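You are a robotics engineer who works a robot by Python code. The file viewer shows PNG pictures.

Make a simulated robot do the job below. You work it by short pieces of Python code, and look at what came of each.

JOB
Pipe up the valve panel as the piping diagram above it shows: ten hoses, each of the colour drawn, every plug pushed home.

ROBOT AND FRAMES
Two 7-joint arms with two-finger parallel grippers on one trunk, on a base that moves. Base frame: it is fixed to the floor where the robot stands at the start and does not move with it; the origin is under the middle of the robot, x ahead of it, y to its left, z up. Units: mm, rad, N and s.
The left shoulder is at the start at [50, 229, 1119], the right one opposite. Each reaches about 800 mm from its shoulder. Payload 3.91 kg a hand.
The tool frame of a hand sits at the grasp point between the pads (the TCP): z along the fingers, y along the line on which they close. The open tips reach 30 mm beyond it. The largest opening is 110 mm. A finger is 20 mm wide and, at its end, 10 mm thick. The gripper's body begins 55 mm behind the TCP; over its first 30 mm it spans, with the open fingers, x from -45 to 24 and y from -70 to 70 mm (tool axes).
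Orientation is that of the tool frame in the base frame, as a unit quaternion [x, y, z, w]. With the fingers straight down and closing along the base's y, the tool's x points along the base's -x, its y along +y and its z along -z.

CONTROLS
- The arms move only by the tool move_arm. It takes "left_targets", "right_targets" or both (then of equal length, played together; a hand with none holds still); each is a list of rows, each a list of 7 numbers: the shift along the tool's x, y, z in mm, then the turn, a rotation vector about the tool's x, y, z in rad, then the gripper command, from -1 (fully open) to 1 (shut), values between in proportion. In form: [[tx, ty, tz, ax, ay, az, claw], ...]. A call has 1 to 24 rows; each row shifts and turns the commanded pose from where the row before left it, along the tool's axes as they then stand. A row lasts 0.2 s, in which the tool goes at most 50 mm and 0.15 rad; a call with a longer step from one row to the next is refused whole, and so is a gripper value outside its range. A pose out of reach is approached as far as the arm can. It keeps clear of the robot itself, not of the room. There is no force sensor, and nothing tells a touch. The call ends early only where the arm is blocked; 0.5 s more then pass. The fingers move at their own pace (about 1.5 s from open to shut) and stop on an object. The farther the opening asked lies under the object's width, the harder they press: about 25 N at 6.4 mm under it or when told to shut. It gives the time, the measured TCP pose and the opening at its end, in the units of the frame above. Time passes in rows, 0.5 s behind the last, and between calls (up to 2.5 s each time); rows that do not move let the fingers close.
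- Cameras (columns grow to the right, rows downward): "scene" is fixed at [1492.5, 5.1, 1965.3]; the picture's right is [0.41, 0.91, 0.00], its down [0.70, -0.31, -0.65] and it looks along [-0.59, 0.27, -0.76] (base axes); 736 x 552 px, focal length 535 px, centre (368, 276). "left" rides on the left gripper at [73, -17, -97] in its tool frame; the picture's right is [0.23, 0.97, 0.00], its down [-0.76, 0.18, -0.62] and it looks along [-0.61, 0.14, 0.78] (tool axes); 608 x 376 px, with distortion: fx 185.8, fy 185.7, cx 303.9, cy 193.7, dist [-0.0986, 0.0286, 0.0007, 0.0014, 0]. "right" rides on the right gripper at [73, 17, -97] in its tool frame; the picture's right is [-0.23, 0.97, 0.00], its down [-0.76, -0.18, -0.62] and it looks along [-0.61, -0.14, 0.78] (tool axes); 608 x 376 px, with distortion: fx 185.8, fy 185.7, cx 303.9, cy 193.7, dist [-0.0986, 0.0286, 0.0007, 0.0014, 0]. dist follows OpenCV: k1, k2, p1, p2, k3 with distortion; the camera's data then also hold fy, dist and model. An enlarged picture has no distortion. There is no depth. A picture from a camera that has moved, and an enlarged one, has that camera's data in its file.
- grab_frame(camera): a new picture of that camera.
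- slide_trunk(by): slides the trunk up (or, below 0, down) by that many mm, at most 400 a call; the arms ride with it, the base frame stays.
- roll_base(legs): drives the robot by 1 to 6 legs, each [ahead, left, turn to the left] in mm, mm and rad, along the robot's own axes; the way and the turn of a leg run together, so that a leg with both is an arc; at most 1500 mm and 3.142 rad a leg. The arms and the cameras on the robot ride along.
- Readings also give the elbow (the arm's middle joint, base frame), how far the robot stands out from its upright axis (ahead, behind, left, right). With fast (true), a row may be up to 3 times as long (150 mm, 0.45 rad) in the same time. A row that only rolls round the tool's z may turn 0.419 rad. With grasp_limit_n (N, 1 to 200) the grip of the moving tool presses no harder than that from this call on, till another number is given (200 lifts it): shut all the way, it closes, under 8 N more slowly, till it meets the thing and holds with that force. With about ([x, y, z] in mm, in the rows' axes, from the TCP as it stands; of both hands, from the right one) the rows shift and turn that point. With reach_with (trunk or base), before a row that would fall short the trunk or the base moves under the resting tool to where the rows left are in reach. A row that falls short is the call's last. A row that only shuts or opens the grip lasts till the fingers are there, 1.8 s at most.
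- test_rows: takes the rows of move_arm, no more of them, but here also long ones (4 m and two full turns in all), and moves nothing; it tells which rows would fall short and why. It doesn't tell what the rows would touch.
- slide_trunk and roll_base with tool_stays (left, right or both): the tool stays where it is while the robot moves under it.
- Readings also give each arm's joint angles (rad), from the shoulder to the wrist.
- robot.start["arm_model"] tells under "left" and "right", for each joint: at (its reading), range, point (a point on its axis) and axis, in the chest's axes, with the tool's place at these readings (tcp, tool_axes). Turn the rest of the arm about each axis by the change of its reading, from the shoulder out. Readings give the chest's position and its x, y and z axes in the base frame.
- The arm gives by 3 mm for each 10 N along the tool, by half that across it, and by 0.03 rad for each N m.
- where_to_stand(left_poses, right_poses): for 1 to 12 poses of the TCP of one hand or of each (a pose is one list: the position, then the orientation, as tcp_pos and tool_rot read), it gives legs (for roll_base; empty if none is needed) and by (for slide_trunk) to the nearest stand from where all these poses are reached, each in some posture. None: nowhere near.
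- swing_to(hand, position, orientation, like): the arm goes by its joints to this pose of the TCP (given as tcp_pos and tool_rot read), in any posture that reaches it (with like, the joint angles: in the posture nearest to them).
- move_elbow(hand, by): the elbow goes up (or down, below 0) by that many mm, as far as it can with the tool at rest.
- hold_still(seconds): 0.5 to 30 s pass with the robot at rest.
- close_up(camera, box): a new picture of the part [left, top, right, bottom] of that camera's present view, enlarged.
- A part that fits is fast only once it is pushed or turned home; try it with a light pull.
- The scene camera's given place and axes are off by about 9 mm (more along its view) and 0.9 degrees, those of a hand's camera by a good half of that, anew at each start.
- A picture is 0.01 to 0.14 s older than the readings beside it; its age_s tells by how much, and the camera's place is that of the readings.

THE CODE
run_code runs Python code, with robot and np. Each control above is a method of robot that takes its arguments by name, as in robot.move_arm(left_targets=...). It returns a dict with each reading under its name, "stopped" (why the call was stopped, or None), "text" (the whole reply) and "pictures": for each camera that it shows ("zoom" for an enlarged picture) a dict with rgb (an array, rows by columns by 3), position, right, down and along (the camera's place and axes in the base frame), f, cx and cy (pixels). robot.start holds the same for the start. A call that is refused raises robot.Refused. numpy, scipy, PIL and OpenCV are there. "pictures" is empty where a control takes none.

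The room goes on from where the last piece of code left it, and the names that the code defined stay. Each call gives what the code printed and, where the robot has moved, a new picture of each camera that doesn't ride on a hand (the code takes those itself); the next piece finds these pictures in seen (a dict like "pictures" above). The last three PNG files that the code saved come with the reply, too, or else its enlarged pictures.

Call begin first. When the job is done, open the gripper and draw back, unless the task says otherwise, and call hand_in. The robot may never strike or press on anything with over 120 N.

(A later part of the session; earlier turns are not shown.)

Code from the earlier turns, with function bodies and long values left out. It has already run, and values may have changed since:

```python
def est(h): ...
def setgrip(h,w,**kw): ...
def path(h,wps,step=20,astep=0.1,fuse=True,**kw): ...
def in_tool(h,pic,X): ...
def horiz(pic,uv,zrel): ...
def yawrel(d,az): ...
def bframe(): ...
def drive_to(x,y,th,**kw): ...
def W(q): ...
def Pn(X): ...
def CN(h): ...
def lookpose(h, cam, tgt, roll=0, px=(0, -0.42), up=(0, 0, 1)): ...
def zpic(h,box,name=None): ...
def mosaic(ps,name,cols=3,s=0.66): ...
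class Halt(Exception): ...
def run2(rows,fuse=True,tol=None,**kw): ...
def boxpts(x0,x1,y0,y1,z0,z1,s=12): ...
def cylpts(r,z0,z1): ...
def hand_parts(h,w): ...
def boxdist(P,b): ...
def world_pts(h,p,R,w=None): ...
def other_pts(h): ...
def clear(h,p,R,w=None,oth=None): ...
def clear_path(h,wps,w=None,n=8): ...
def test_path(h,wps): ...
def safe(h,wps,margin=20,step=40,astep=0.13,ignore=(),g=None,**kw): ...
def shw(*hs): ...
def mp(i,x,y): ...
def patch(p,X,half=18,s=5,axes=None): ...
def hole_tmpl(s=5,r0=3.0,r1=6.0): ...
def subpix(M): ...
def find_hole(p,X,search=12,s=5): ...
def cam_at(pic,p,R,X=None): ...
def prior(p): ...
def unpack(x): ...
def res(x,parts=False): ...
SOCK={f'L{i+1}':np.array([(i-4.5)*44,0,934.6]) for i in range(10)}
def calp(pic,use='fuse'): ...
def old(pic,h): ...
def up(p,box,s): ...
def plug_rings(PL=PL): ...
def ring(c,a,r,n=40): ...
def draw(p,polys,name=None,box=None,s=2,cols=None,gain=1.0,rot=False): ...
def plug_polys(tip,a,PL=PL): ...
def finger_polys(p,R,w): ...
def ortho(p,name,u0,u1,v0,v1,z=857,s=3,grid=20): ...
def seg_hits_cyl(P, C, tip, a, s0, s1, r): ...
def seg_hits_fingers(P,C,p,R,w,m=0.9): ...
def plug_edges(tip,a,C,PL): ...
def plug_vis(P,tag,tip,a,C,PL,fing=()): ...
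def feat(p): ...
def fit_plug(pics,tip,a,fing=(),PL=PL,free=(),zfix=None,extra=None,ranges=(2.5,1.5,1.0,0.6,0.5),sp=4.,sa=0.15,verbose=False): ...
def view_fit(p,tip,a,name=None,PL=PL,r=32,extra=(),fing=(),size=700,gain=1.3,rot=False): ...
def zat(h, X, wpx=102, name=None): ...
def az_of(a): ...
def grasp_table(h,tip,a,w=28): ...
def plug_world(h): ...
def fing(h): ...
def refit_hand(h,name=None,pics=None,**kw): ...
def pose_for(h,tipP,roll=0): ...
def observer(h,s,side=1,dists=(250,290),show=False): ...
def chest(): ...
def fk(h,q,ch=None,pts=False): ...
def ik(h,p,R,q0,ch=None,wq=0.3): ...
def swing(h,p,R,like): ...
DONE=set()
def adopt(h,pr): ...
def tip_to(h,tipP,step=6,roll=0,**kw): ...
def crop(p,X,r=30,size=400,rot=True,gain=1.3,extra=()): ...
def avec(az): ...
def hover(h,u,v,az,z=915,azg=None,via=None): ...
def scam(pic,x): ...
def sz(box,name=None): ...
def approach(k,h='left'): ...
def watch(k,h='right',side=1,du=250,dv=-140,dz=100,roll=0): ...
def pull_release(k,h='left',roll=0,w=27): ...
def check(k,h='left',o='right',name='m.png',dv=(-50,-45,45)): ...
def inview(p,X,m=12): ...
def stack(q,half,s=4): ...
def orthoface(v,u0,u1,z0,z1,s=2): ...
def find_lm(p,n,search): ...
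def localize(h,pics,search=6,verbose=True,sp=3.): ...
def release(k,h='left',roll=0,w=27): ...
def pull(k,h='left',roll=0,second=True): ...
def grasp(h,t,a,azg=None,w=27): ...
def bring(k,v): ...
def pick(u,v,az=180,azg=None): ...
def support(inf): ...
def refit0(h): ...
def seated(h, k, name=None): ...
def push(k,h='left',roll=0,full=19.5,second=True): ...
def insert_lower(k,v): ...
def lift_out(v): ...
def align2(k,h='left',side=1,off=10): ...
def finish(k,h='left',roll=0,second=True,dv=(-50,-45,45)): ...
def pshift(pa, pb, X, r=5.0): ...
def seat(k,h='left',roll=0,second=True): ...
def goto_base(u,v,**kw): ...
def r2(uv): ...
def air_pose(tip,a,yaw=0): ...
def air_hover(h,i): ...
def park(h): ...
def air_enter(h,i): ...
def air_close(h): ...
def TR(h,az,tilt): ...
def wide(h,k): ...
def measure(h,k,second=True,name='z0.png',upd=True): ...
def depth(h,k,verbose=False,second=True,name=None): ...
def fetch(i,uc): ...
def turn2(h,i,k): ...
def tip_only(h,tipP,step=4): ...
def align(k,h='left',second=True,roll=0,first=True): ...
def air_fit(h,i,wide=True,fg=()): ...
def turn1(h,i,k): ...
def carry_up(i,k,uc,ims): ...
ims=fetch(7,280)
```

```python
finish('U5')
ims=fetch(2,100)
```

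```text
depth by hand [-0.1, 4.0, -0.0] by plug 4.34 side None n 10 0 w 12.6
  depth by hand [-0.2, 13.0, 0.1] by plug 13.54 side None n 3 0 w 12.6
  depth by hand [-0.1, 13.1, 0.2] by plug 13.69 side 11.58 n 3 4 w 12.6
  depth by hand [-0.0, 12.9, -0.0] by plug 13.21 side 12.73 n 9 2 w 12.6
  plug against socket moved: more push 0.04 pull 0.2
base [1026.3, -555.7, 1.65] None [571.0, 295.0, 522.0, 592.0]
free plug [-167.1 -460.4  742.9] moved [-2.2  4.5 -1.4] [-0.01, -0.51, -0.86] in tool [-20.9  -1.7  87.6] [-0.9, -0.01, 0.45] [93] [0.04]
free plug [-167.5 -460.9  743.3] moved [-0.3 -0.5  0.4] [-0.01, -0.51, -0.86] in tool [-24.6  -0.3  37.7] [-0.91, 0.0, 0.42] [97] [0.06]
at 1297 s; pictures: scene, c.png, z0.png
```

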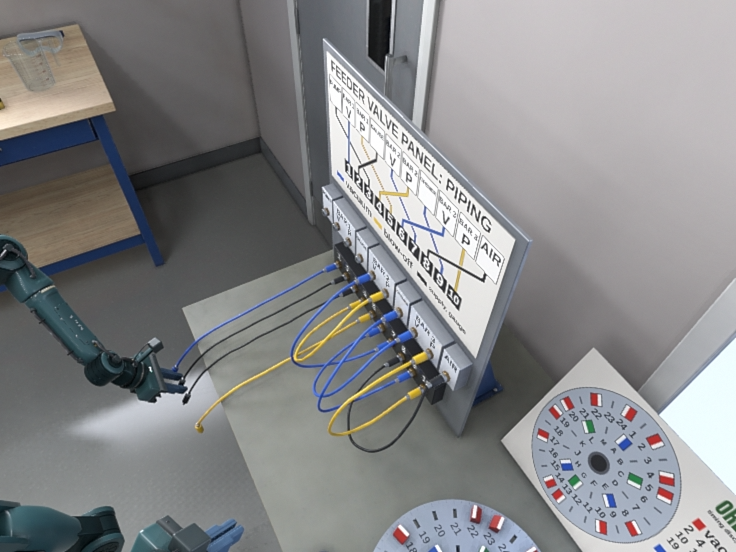

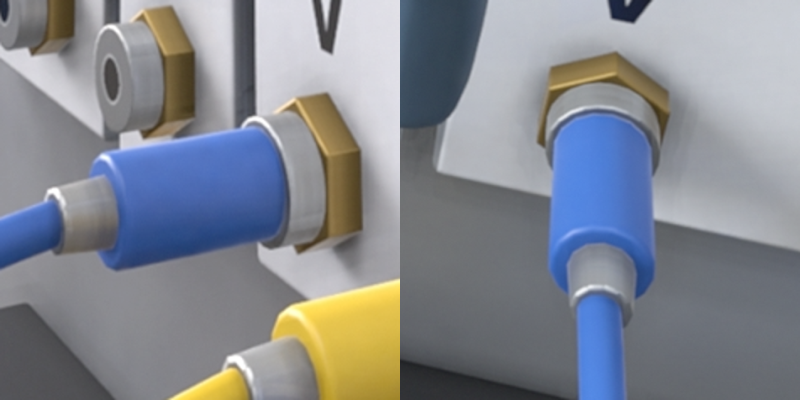

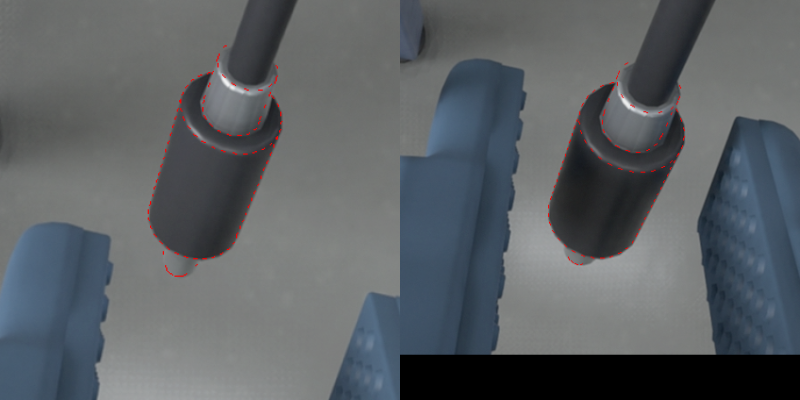

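```python
carry_up(2,'U4',130,ims);watch('U4');align('U4')
```

```text
width 13.0
in tool [-24.2   0.   38.5] [-0.91, 0.002, 0.415] [41] [0.09]
base [1039.1, -327.7, 1.639] None [481.0, 295.0, 583.0, 592.0]
left loc U2 n1 n2 n4 n5 n7 dp [0.15, 1.87, 0.92] da [0.0019, 0.0011, -0.0013] res 0.13
right loc U2 U3 U4 l3 dp [0.44, 1.17, -0.25] da [-0.0008, -0.003, -0.0011] res 0.21
tip-socket [0.36, -27.28, 1.41] axis [0.008, 1.0, 0.01] in tool [-24.29, -0.3, 37.74] [-0.913, -0.004, 0.408] [38, 55] [0.2, 0.12]
left loc U2 n1 n2 n4 n5 dp [0.5, -0.79, -0.94] da [-0.0009, -0.0014, 0.0026] res 0.08
right loc U4 l3 l5 dp [0.31, 1.75, -0.89] da [-0.0029, 0.0007, -0.001] res 0.25
tip-socket [1.19, -5.78, -0.68] axis [0.018, 1.0, 0.013] in tool [-24.44, -1.05, 37.48] [-0.918, -0.025, 0.395] [43, 42] [0.18, 0.2]
left loc U2 l5 n1 n2 n4 n5 dp [-0.37, -0.44, 0.73] da [-0.0024, -0.0012, -0.0007] res 0.75
right loc U4 l3 l5 dp [0.68, 1.4, -0.77] da [-0.0018, 0.0011, -0.0012] res 0.16
tip-socket [-0.2, -5.35, -0.02] axis [0.014, 1.0, -0.009] in tool [-24.01, -0.87, 37.83] [-0.91, -0.02, 0.414] [43, 51] [0.16, 0.18]
at 1322 s; pictures: scene, m.png, z0.png
```

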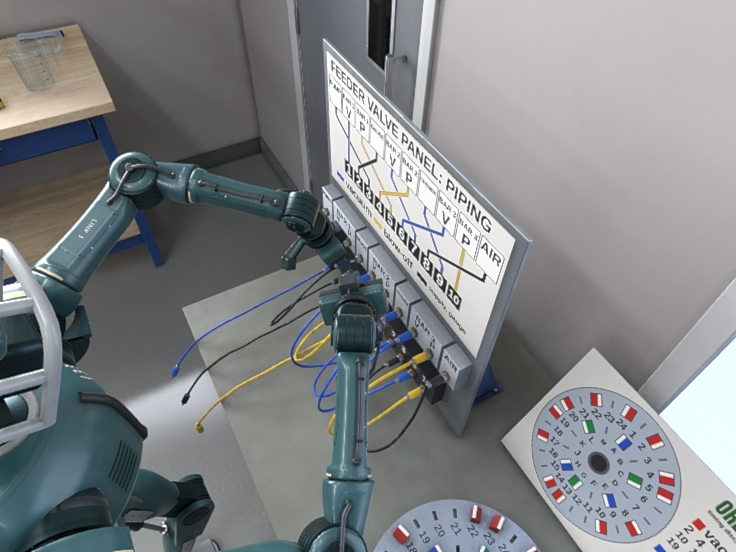

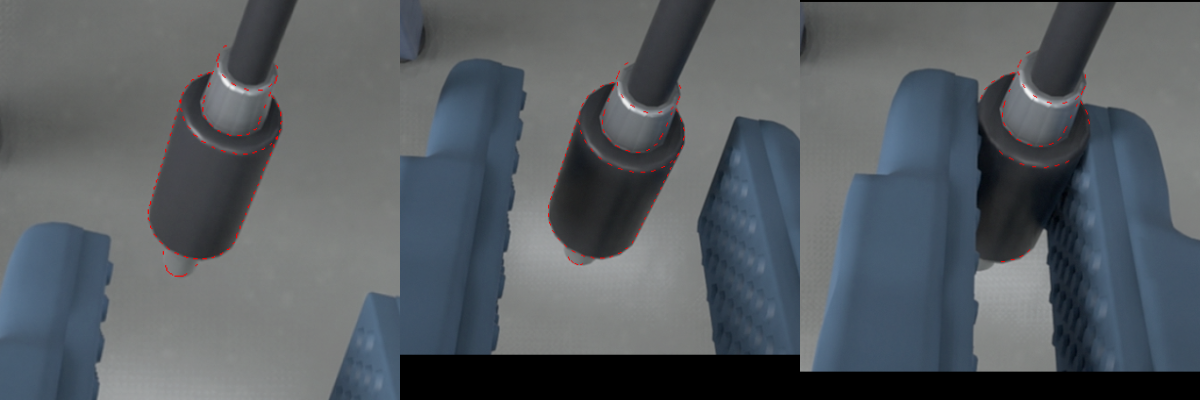

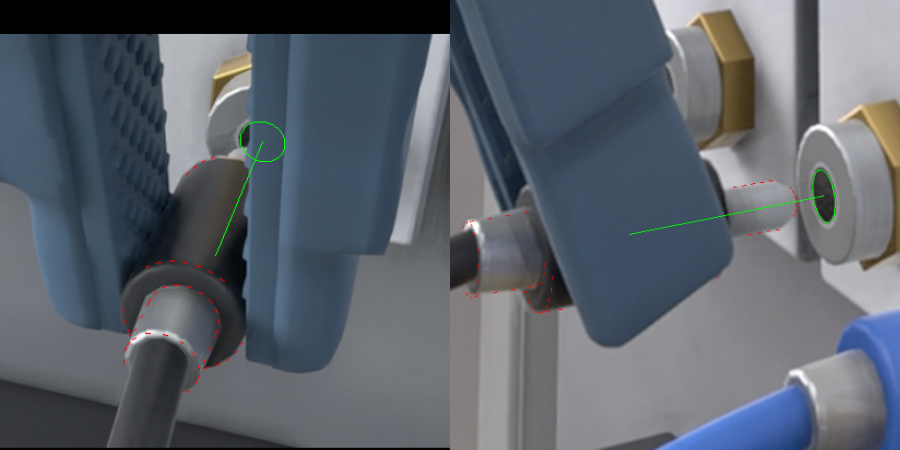

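```python
finish('U4')
ims=fetch(5,240)
```

```text
depth by hand [0.8, 3.7, -0.1] by plug 4.5 side None n 7 0 w 13.0
  depth by hand [0.8, 13.3, -0.3] by plug 12.34 side None n 5 0 w 13.0
  depth by hand [0.7, 13.3, -0.2] by plug 12.48 side 11.97 n 3 2 w 13.0
  depth by hand [0.7, 13.1, -0.0] by plug 14.0 side 13.56 n 7 1 w 13.0
  plug against socket moved: more push 0.02 pull 0.05
base [1166.5, -542.8, 1.634] None [574.0, 295.0, 520.0, 591.0]
free plug [ -33.8 -445.   744.7] moved [-1.6  1.   3.8] [-0.01, -0.0, -1.0] in tool [-20.1  -1.6  81.2] [-0.91, -0.01, 0.41] [104] [0.05]
free plug [ -32.7 -442.8  743.3] moved [ 1.1  2.2 -1.4] [-0.0, 0.01, -1.0] in tool [-24.7   1.1  40.9] [-0.9, 0.0, 0.43] [97] [0.08]
at 1350 s; pictures: scene, c.png, z0.png
```

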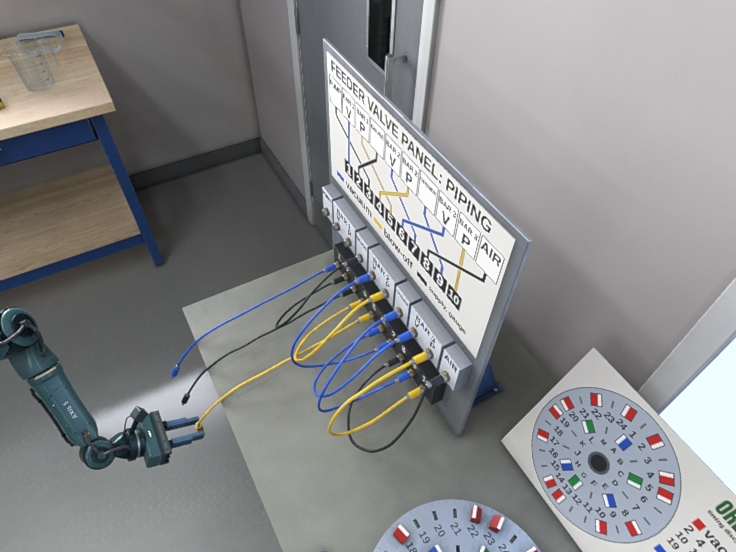

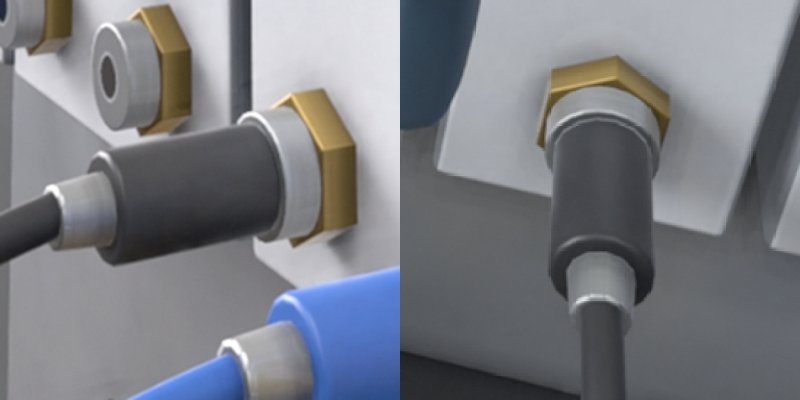

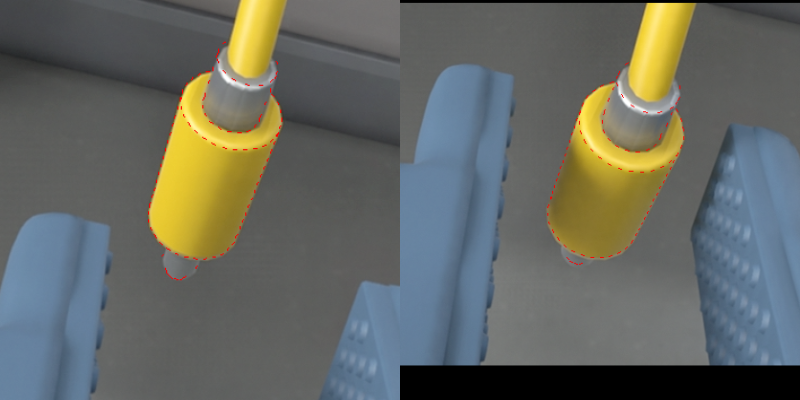

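```python
carry_up(5,'U3',100,ims);watch('U3');align('U3')
```

```text
width 13.6
in tool [-25.1   0.   39.5] [-0.905, 0.005, 0.425] [44] [0.12]
base [1001.2, -325.2, 1.645] None [480.0, 295.0, 538.0, 591.0]
left loc U1 n1 n3 n4 n6 dp [-1.43, 1.1, 0.03] da [0.0006, -0.0006, -0.0003] res 0.13
right loc U1 U2 U3 l3 dp [-0.4, 1.05, -0.02] da [-0.0005, -0.0034, -0.0002] res 0.2
tip-socket [-0.23, -26.61, 1.11] axis [0.015, 1.0, 0.013] in tool [-25.7, -0.5, 39.02] [-0.91, -0.009, 0.415] [42, 58] [0.23, 0.12]
left loc U1 n1 n3 n4 n5 dp [0.37, -0.61, 0.78] da [0.0016, -0.0048, 0.0026] res 0.18
right loc U3 gauge l2 l3 dp [0.66, 0.59, 0.34] da [0.0, 0.0016, -0.0018] res 0.09
tip-socket [0.93, -5.71, 1.03] axis [0.008, 1.0, 0.002] in tool [-25.65, -1.04, 38.78] [-0.91, -0.02, 0.414] [40, 54] [0.17, 0.1]
left loc U1 n1 n3 n4 n5 dp [0.16, 0.22, -0.37] da [0.0004, 0.0003, 0.0001] res 0.15
right loc U3 gauge l2 l3 dp [0.53, 0.82, 0.34] da [-0.0005, 0.0017, -0.0015] res 0.08
tip-socket [-0.04, -4.4, -0.24] axis [-0.0, 1.0, -0.0] in tool [-25.58, -0.61, 38.91] [-0.909, -0.011, 0.416] [40, 55] [0.19, 0.14]
at 1377 s; pictures: scene, m.png, z0.png
```

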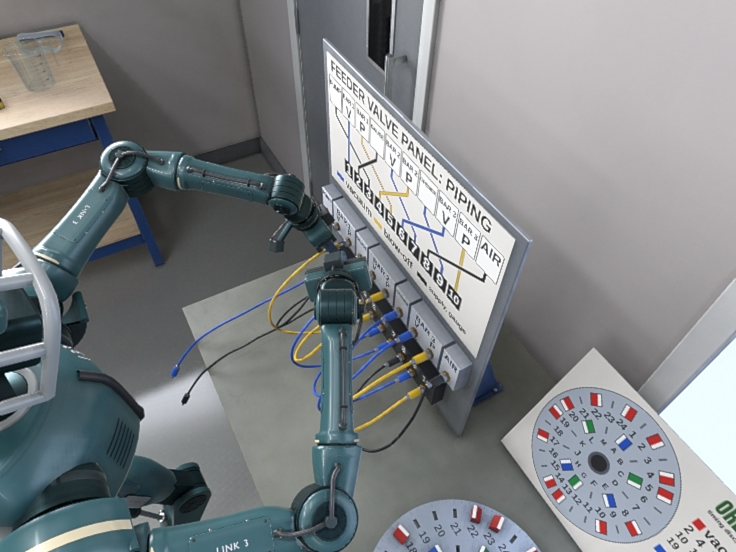

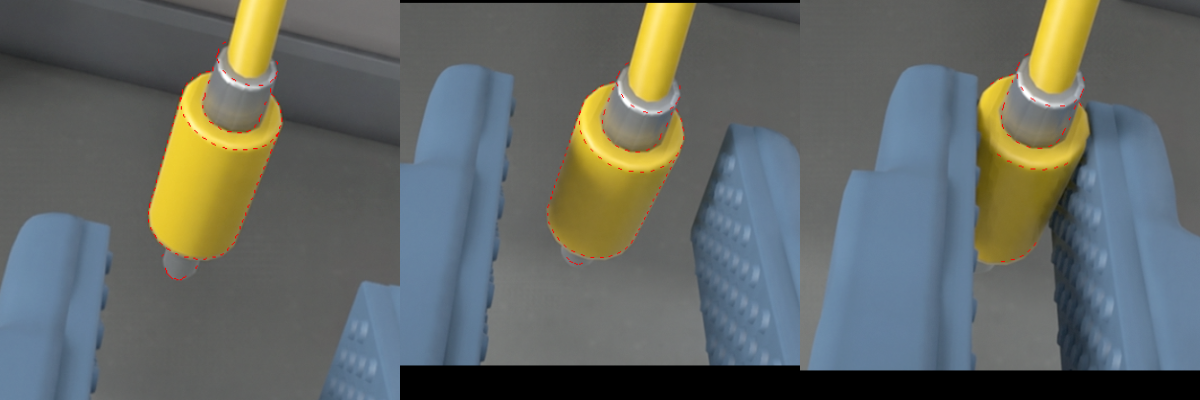

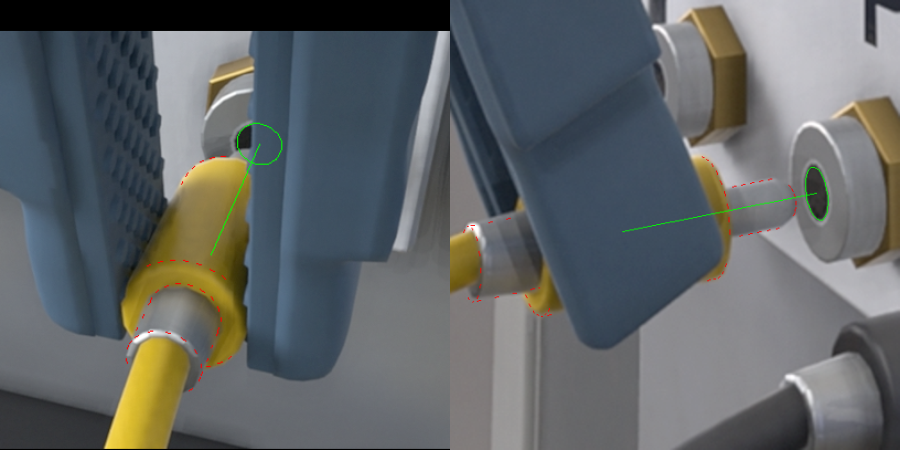

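```python
finish('U3')
ims=fetch(1,60)
```

```text
depth by hand [0.3, 3.5, 0.4] by plug 3.89 side None n 6 0 w 13.6
  depth by hand [0.4, 12.7, 0.9] by plug 13.67 side None n 2 0 w 13.6
  depth by hand [0.4, 12.7, 0.9] by plug 13.99 side 14.05 n 2 2 w 13.6
  depth by hand [0.2, 13.0, 0.4] by plug 13.46 side 13.84 n 6 2 w 13.6
  plug against socket moved: more push 0.01 pull 0.16
base [994.4, -558.9, 1.645] None [574.0, 295.0, 527.0, 593.0]
free plug [-207.4 -463.4  746.4] moved [-0.9  3.9  1.7] [-0.01, -0.51, -0.86] in tool [-21.6  -2.7  84. ] [-0.92, -0.0, 0.4] [100] [0.05]
free plug [-206.4 -462.8  744.8] moved [ 1.   0.5 -1.6] [-0.01, -0.52, -0.86] in tool [-24.8   1.1  39.9] [-0.91, -0.0, 0.42] [97] [0.04]
at 1403 s; pictures: scene, c.png, z0.png
```

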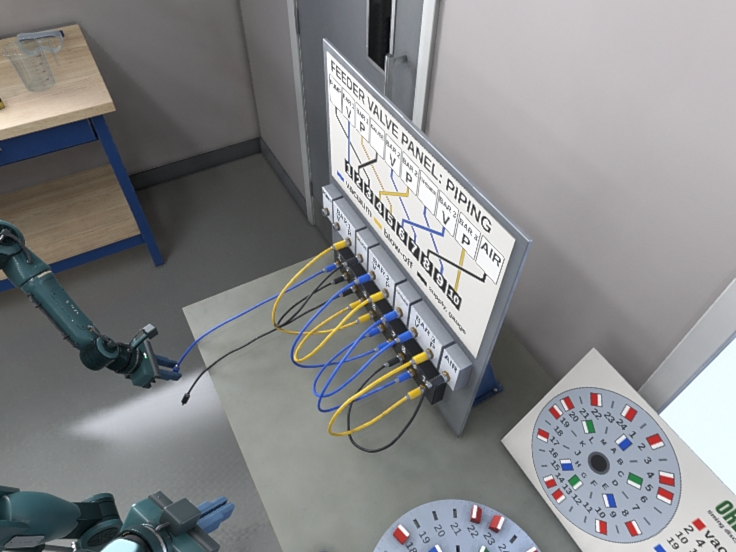

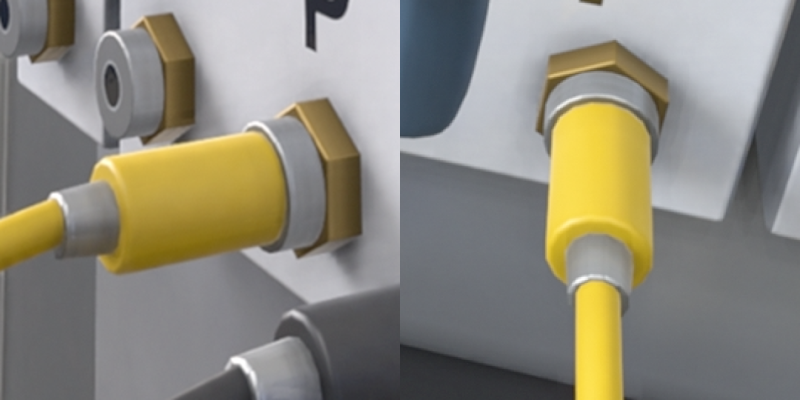

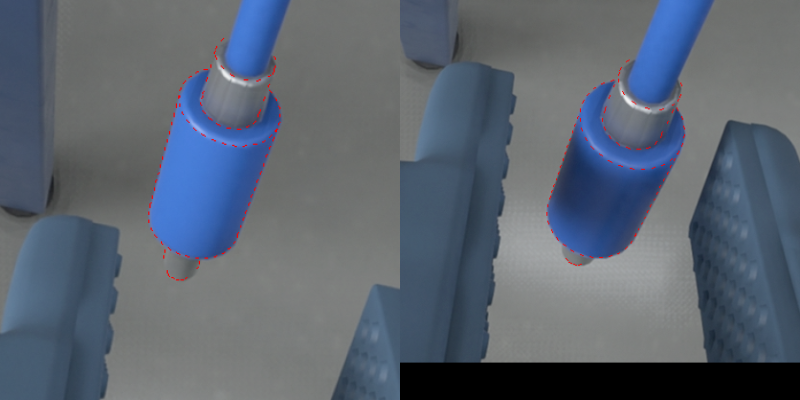

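```python
carry_up(1,'U2',50,ims);watch('U2');align('U2')
```

```text
width 13.1
in tool [-25.   -0.   38.7] [-0.906, 0.005, 0.424] [40] [0.1]
base [954.4, -331.3, 1.649] None [479.0, 295.0, 577.0, 592.0]
left loc n1 n2 n3 n4 dp [-0.38, 0.32, 1.27] da [0.0002, 0.0013, -0.0007] res 0.13
right loc U1 U2 l2 dp [1.27, -0.3, 1.59] da [0.0008, -0.0036, -0.0002] res 0.17
tip-socket [0.14, -28.36, 0.92] axis [0.019, 1.0, -0.006] in tool [-24.81, -0.59, 38.53] [-0.903, -0.012, 0.43] [42, 61] [0.17, 0.11]
left loc l3 n1 n2 n3 n4 dp [0.08, 0.45, 0.22] da [0.0005, -0.0017, -0.0003] res 0.17
right loc U2 l2 l3 dp [1.29, 0.26, 0.89] da [0.0007, -0.0, -0.0008] res 0.11
tip-socket [-0.13, -4.56, 0.02] axis [-0.001, 1.0, -0.001] in tool [-24.7, -0.33, 38.72] [-0.902, -0.01, 0.431] [41, 53] [0.16, 0.19]
at 1427 s; pictures: scene, m.png, z0.png
```

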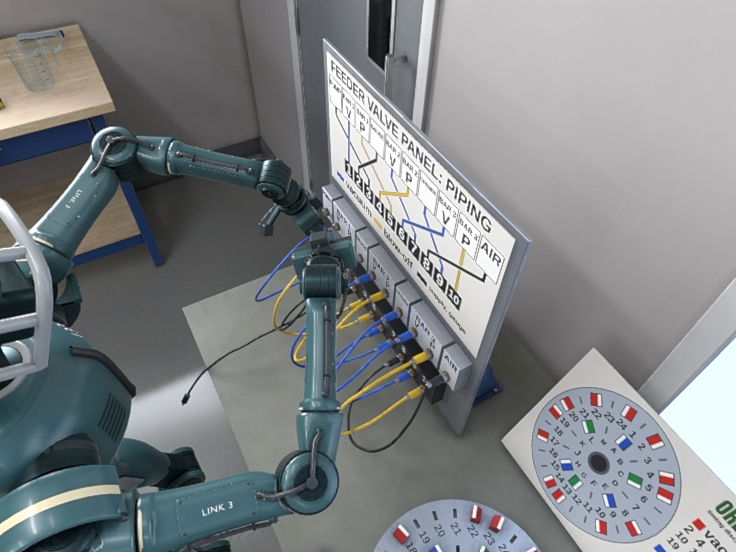

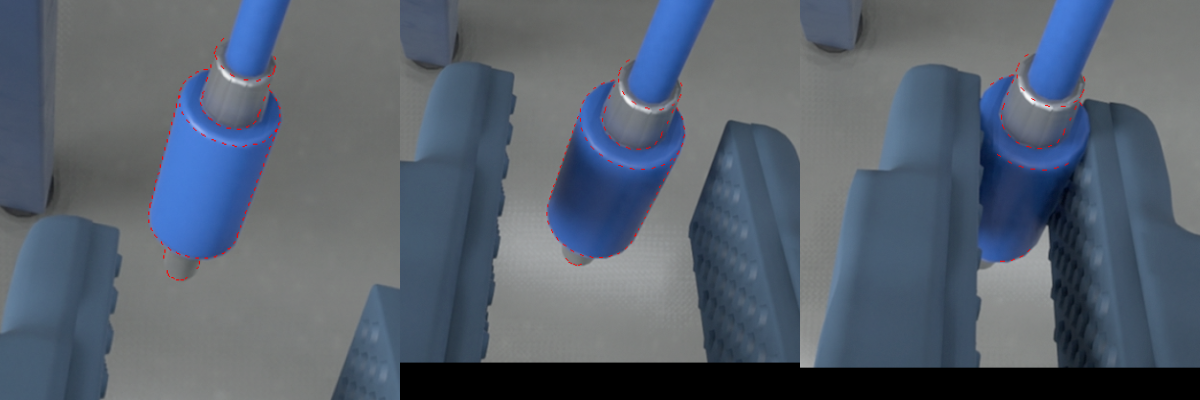

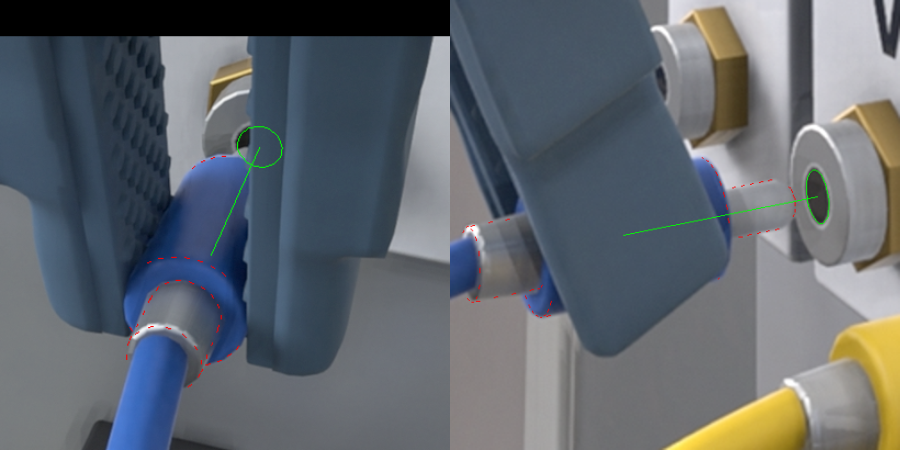

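```python
finish('U2')
```

```text
depth by hand [0.1, 3.5, 0.1] by plug 4.58 side None n 5 0 w 13.1
  depth by hand [0.0, 13.0, 0.1] by plug 14.04 side None n 2 0 w 13.1
  depth by hand [0.0, 13.1, 0.1] by plug 14.13 side 14.15 n 2 2 w 13.1
  depth by hand [0.1, 12.9, 0.0] by plug 13.52 side 11.39 n 6 2 w 13.1
  plug against socket moved: more push 0.01 pull 0.14
at 1437 s; pictures: scene, c.png
```

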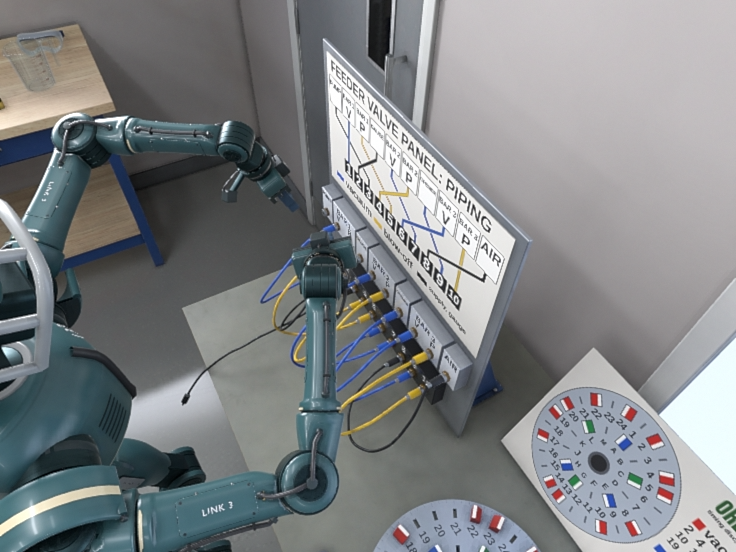

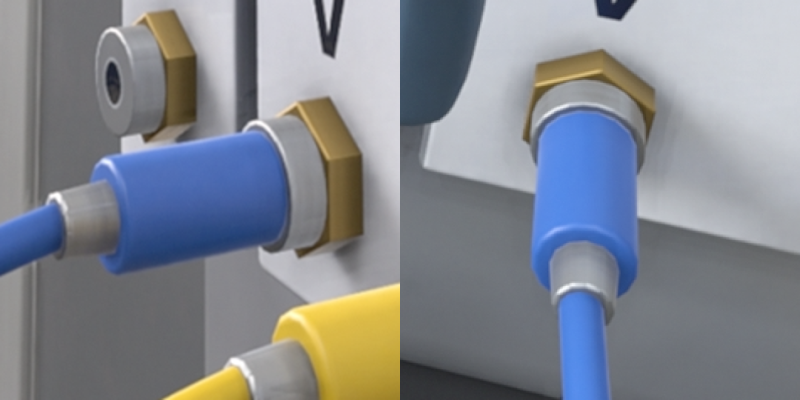

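```python
ims=fetch(3,140)
```

```text
base [1067.2, -550.6, 1.641] None [576.0, 295.0, 526.0, 593.0]
free plug [-122.9 -462.9  745.1] moved [-2.6  5.2  1.5] [-0.03, -0.52, -0.85] in tool [-19.7  -4.1  85. ] [-0.9, -0.03, 0.43] [96] [0.03]
free plug [-122.3 -462.1  744.8] moved [ 0.6  0.8 -0.3] [-0.03, -0.52, -0.86] in tool [-23.9   0.6  39. ] [-0.91, 0.0, 0.42] [96] [0.05]
at 1453 s; pictures: scene, z0.png
```

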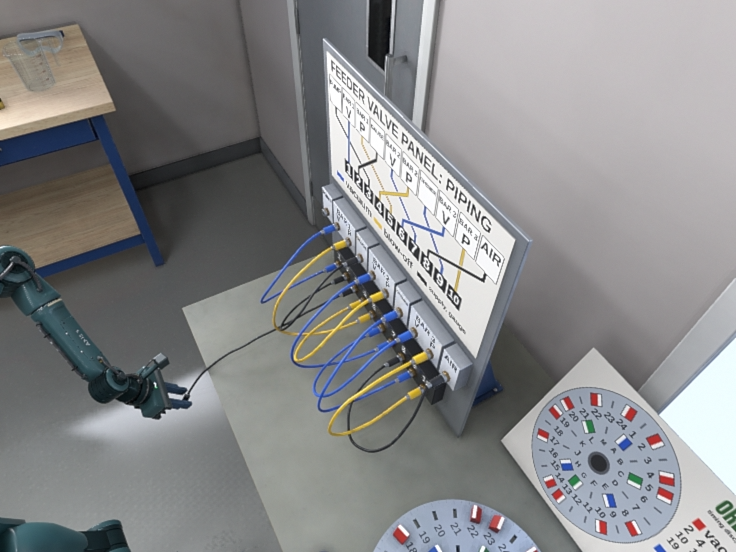

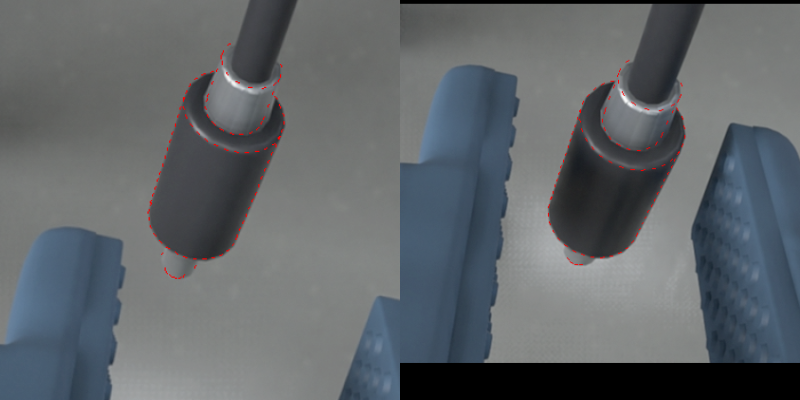

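```python
carry_up(3,'U1',20,ims);watch('U1');align('U1')
```

```text
width 12.6
in tool [-23.9  -0.2  37.6] [-0.909, -0.006, 0.416] [46] [0.1]
base [926.1, -333.3, 1.647] None [477.0, 295.0, 545.0, 594.0]
left loc n1 n3 dp [-0.07, 1.14, 1.86] da [0.0005, 0.0004, -0.0006] res 0.04
right loc U1 dp [0.8, 1.35, -0.24] da [0.0003, -0.0002, -0.0004] res 0.01
tip-socket [0.44, -27.71, 1.08] axis [0.013, 1.0, -0.002] in tool [-23.74, -0.57, 37.77] [-0.907, -0.017, 0.42] [43, 59] [0.14, 0.12]
left loc l2 n1 n3 dp [-0.85, -0.04, 0.64] da [-0.0005, 0.0036, 0.0034] res 0.13
right loc U1 l2 dp [0.64, 2.14, -0.3] da [0.0008, -0.0013, -0.0008] res 0.03
tip-socket [-1.25, -5.26, 0.69] axis [-0.008, 1.0, -0.0] in tool [-23.58, -0.38, 37.64] [-0.907, -0.012, 0.42] [44, 46] [0.14, 0.12]
left loc l2 n1 n3 dp [0.61, -0.39, 0.45] da [-0.0003, 0.0002, 0.0013] res 0.06
right loc U1 l2 dp [0.83, 2.08, -0.53] da [0.0006, -0.001, -0.0007] res 0.02
tip-socket [0.34, -4.98, 0.64] axis [-0.007, 1.0, 0.0] in tool [-23.61, -0.48, 37.62] [-0.908, -0.014, 0.419] [43, 44] [0.13, 0.14]
at 1479 s; pictures: scene, m.png, z0.png
```

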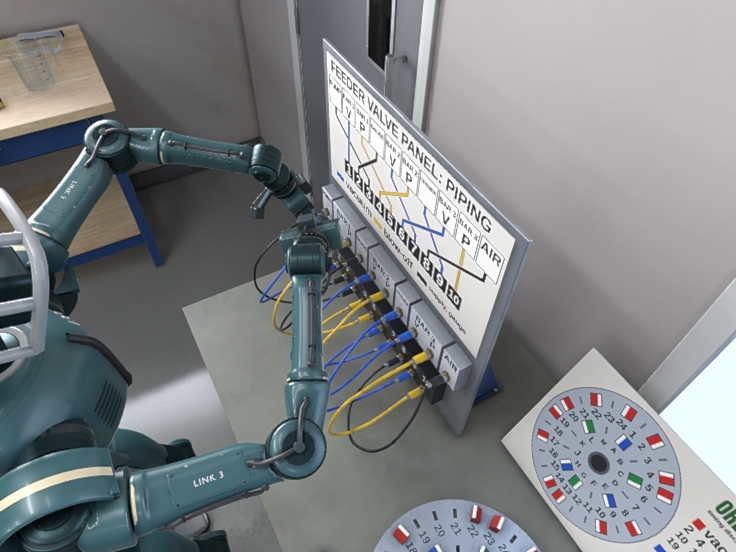

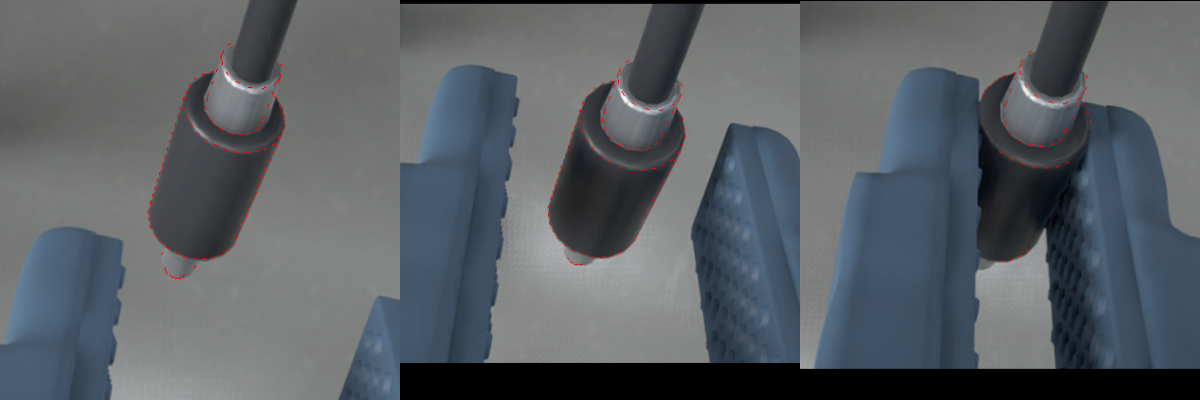

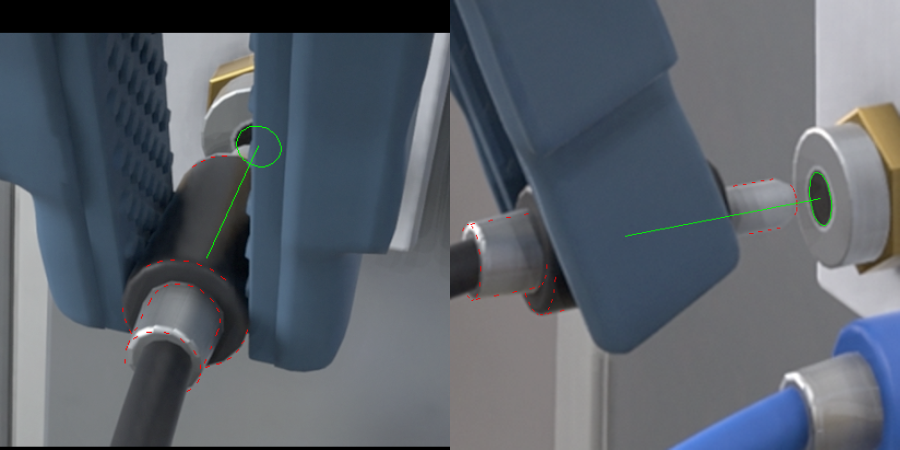

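```python
finish('U1')
```

```text
depth by hand [0.1, 3.2, 0.2] by plug 5.04 side None n 3 0 w 12.6
  depth by hand [1.4, 18.4, -2.1] by plug 16.84 side None n 1 0 w 12.6
  depth by hand [1.7, 20.0, -2.9] by plug 17.66 side 17.47 n 1 1 w 12.6
  depth by hand [0.5, 14.1, -0.4] by plug 14.8 side 17.24 n 2 1 w 12.6
  plug against socket moved: more push 0.03 pull 0.27
at 1489 s; pictures: scene, c.png
```

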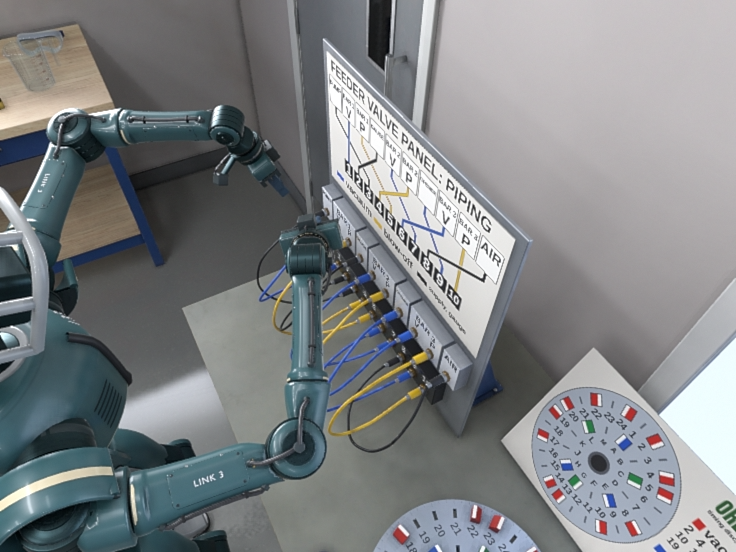

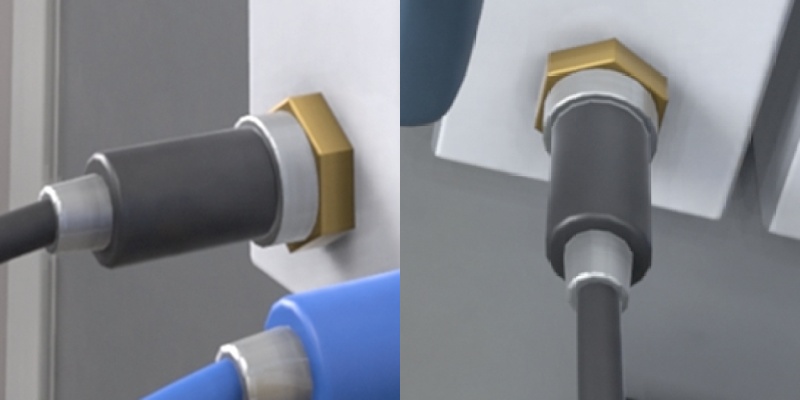

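```python
import inspect
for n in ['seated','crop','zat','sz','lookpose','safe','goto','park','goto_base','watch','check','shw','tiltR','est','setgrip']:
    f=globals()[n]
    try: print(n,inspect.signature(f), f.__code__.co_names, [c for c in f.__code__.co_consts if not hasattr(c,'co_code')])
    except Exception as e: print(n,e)
print(DONE)
shw()
from PIL import Image
a=robot.grab_frame(camera='left')['pictures']['left']['rgb'];b=robot.grab_frame(camera='right')['pictures']['right']['rgb']
Image.fromarray(np.vstack([a,b])).resize((912,1128)).save('w.png')
```

```text
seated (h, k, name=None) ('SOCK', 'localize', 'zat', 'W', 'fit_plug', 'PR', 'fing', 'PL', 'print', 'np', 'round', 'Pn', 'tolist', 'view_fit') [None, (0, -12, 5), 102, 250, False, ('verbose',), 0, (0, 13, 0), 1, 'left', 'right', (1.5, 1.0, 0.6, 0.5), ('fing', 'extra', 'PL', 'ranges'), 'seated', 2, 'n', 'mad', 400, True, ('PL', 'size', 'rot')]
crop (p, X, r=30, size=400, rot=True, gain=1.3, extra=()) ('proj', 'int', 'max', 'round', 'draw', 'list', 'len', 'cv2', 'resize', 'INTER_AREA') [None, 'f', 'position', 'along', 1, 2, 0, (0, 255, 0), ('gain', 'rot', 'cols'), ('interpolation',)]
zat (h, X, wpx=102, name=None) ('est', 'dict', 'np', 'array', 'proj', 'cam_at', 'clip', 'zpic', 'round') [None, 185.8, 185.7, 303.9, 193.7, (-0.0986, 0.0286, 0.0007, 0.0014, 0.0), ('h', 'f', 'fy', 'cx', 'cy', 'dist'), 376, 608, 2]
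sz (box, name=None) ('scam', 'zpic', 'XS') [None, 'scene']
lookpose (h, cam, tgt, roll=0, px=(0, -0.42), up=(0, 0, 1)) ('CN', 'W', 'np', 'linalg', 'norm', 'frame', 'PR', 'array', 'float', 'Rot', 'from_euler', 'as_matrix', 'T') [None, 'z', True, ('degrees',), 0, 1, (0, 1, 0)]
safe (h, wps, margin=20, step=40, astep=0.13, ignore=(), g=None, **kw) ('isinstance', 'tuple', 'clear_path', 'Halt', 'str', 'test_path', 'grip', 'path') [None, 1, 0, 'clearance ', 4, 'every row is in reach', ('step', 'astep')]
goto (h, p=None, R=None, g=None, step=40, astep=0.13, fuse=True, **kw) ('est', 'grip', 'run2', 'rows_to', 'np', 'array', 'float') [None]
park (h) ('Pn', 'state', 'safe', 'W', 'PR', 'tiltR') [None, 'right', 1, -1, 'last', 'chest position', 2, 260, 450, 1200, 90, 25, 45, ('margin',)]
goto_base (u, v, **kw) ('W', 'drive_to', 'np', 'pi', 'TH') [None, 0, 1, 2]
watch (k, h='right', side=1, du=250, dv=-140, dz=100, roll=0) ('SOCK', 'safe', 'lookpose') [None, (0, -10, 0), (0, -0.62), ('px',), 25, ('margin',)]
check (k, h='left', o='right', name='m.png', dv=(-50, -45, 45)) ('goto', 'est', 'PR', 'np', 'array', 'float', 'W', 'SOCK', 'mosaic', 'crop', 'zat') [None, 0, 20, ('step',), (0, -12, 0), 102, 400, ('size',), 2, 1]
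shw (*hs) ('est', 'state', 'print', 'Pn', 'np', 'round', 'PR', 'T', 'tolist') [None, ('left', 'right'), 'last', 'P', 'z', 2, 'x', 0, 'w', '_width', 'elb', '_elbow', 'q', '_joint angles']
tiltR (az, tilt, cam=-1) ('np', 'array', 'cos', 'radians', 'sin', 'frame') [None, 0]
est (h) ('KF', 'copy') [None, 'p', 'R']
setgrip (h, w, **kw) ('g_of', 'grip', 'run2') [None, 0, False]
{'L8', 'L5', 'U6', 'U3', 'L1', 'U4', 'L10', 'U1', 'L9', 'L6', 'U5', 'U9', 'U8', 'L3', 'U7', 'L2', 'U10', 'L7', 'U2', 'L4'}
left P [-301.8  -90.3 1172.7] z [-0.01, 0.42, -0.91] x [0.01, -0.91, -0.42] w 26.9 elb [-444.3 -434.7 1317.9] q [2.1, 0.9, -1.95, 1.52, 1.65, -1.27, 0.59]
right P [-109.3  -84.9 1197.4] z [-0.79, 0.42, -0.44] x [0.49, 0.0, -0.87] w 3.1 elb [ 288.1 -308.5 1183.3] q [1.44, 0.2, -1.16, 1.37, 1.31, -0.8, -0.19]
at 1489 s; pictures: w.png
```

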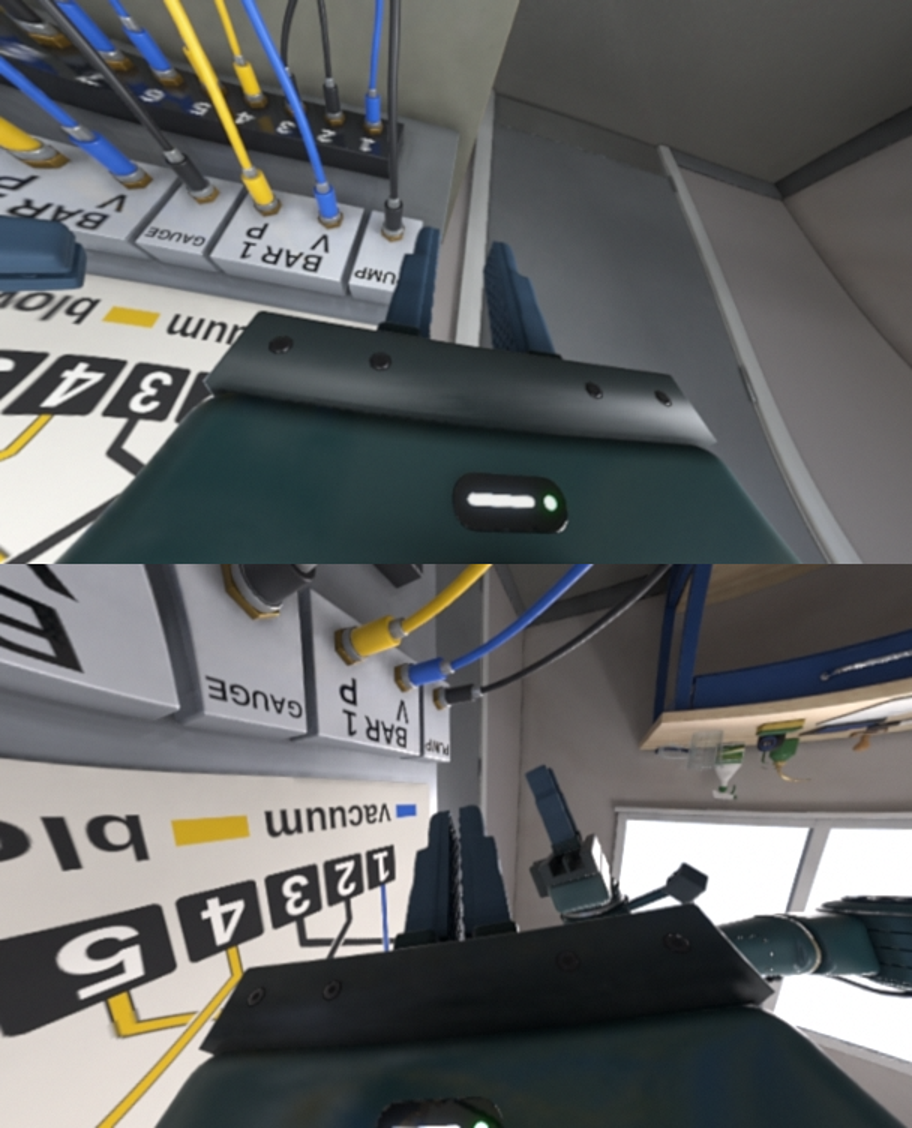

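```python
park('right')
R0=est('left')[1]
tiles={}
def lookat(h,ks):
    for k in ks:
        X=W(np.array(SOCK[k])+[0,-12,0])
        tiles[k]=crop(zat(h,X,70),X,r=30,size=300,gain=1.5)
print({k:np.round(SOCK[k],0).tolist() for k in ['U1','U10','L1','L10']})
for u,ks in [(-210,['U1','U2','L1','L2']),(-110,['U3','U4','L3','L4']),(-20,['U5','L5'])]:
    safe('left',[(W([u,-90,1173]),R0)])
    lookat('left',ks)
shw()
import cv2
def lab(k):
    t=np.ascontiguousarray(np.array(tiles[k]).copy());cv2.putText(t,k,(5,25),cv2.FONT_HERSHEY_SIMPLEX,0.8,(255,0,0),2);return t
Image.fromarray(np.vstack([np.hstack([lab(r+str(i)) for i in range(1,6)]) for r in 'UL'])).save('v1.png')
```

```text
{'U1': [-252.0, 0.0, 1075.0], 'U10': [252.0, 0.0, 1075.0], 'L1': [-198.0, 0.0, 935.0], 'L10': [198.0, 0.0, 935.0]}
left P [ -19.9  -90.1 1172.7] z [-0.01, 0.42, -0.91] x [0.01, -0.91, -0.42] w 26.9 elb [-269.6 -338.6 1350.2] q [2.04, 0.24, -1.87, 1.37, 1.67, -1.3, 1.11]
right P [ 280.5 -213.7 1200.1] z [-0.3, 0.64, -0.71] x [0.3, -0.64, -0.71] w 3.1 elb [ 544.7 -520.  1213.9] q [1.37, 1.32, -0.92, 2.2, 1.46, -1.27, 0.47]
at 1495 s; pictures: scene, v1.png
```

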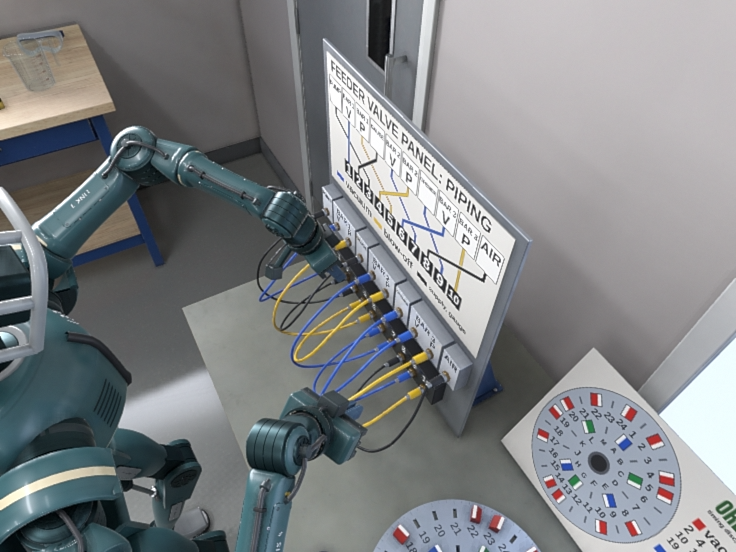

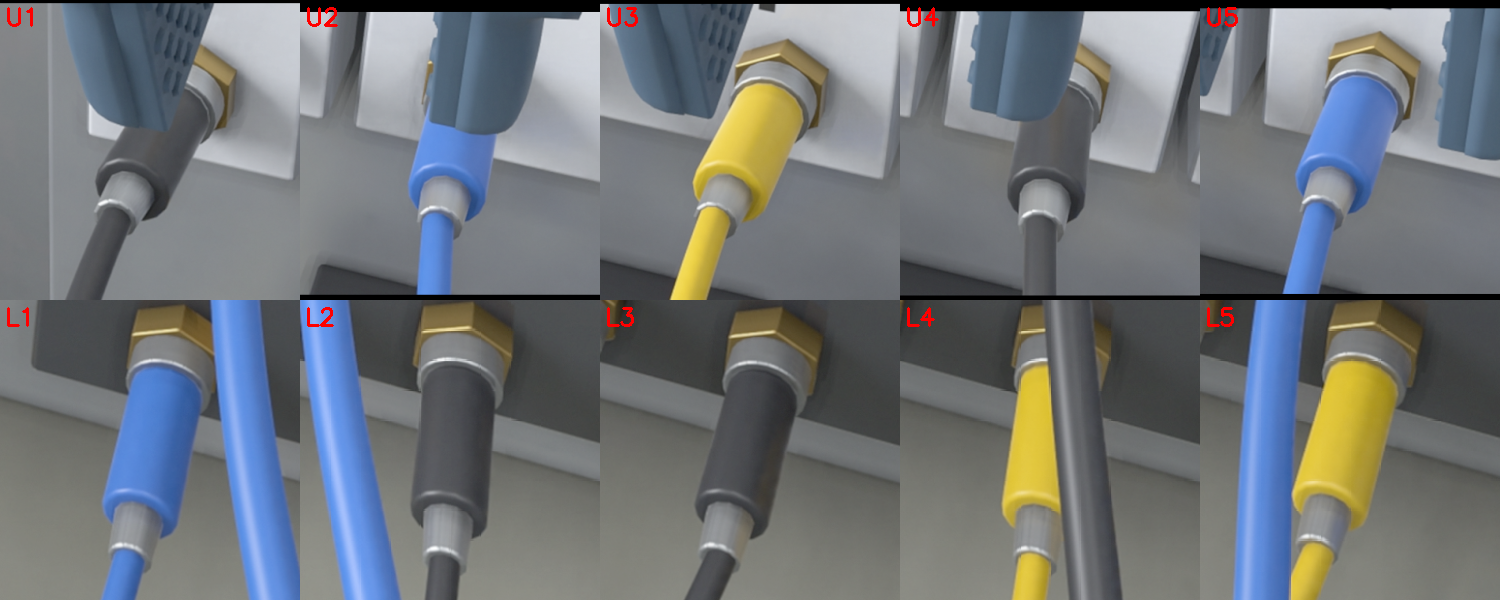

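```python
setgrip('left',110)
res={}
def meas(h,ks):
    for k in ks:
        try:
            res[k]=seated(h,k)
        except Exception as e: print(k,'err',e)
    lookat(h,ks)
for u,ks in [(-20,['U5','L5','L6']),(-90,['U4','L4','L3']),(-150,['U3','L2']),(-205,['U2','L1']),(-255,['U1'])]:
    safe('left',[(W([u,-90,1173]),R0)])
    meas('left',ks)
Image.fromarray(np.vstack([np.hstack([lab(r+str(i)) for i in range(1,6)]) for r in 'UL'])).save('v1.png')
```

```text
U5 left seated [0.73, 11.56, 3.16] [98] [0.1] 11
L5 left seated [0.21, 10.99, 2.8] [104] [0.09] 8
L6 left seated [-0.43, 11.17, 2.8] [98] [0.1] 10
U4 left seated [-0.25, 16.33, 0.22] [96] [0.14] 10
L4 left seated [0.05, 13.2, 0.12] [90] [0.11] 7
L3 left seated [-0.13, 13.02, -0.04] [100] [0.15] 7
U3 left seated [0.34, 10.93, 3.84] [98] [0.11] 8
L2 left seated [-0.15, 13.07, -0.06] [102] [0.18] 5
U2 left seated [0.21, 11.45, 3.59] [96] [0.1] 4
L1 left seated [0.0, 9.95, 5.72] [104] [0.13] 2
U1 left seated [-0.48, 16.4, 0.22] [94] [0.14] 3
at 1500 s; pictures: scene, v1.png
```

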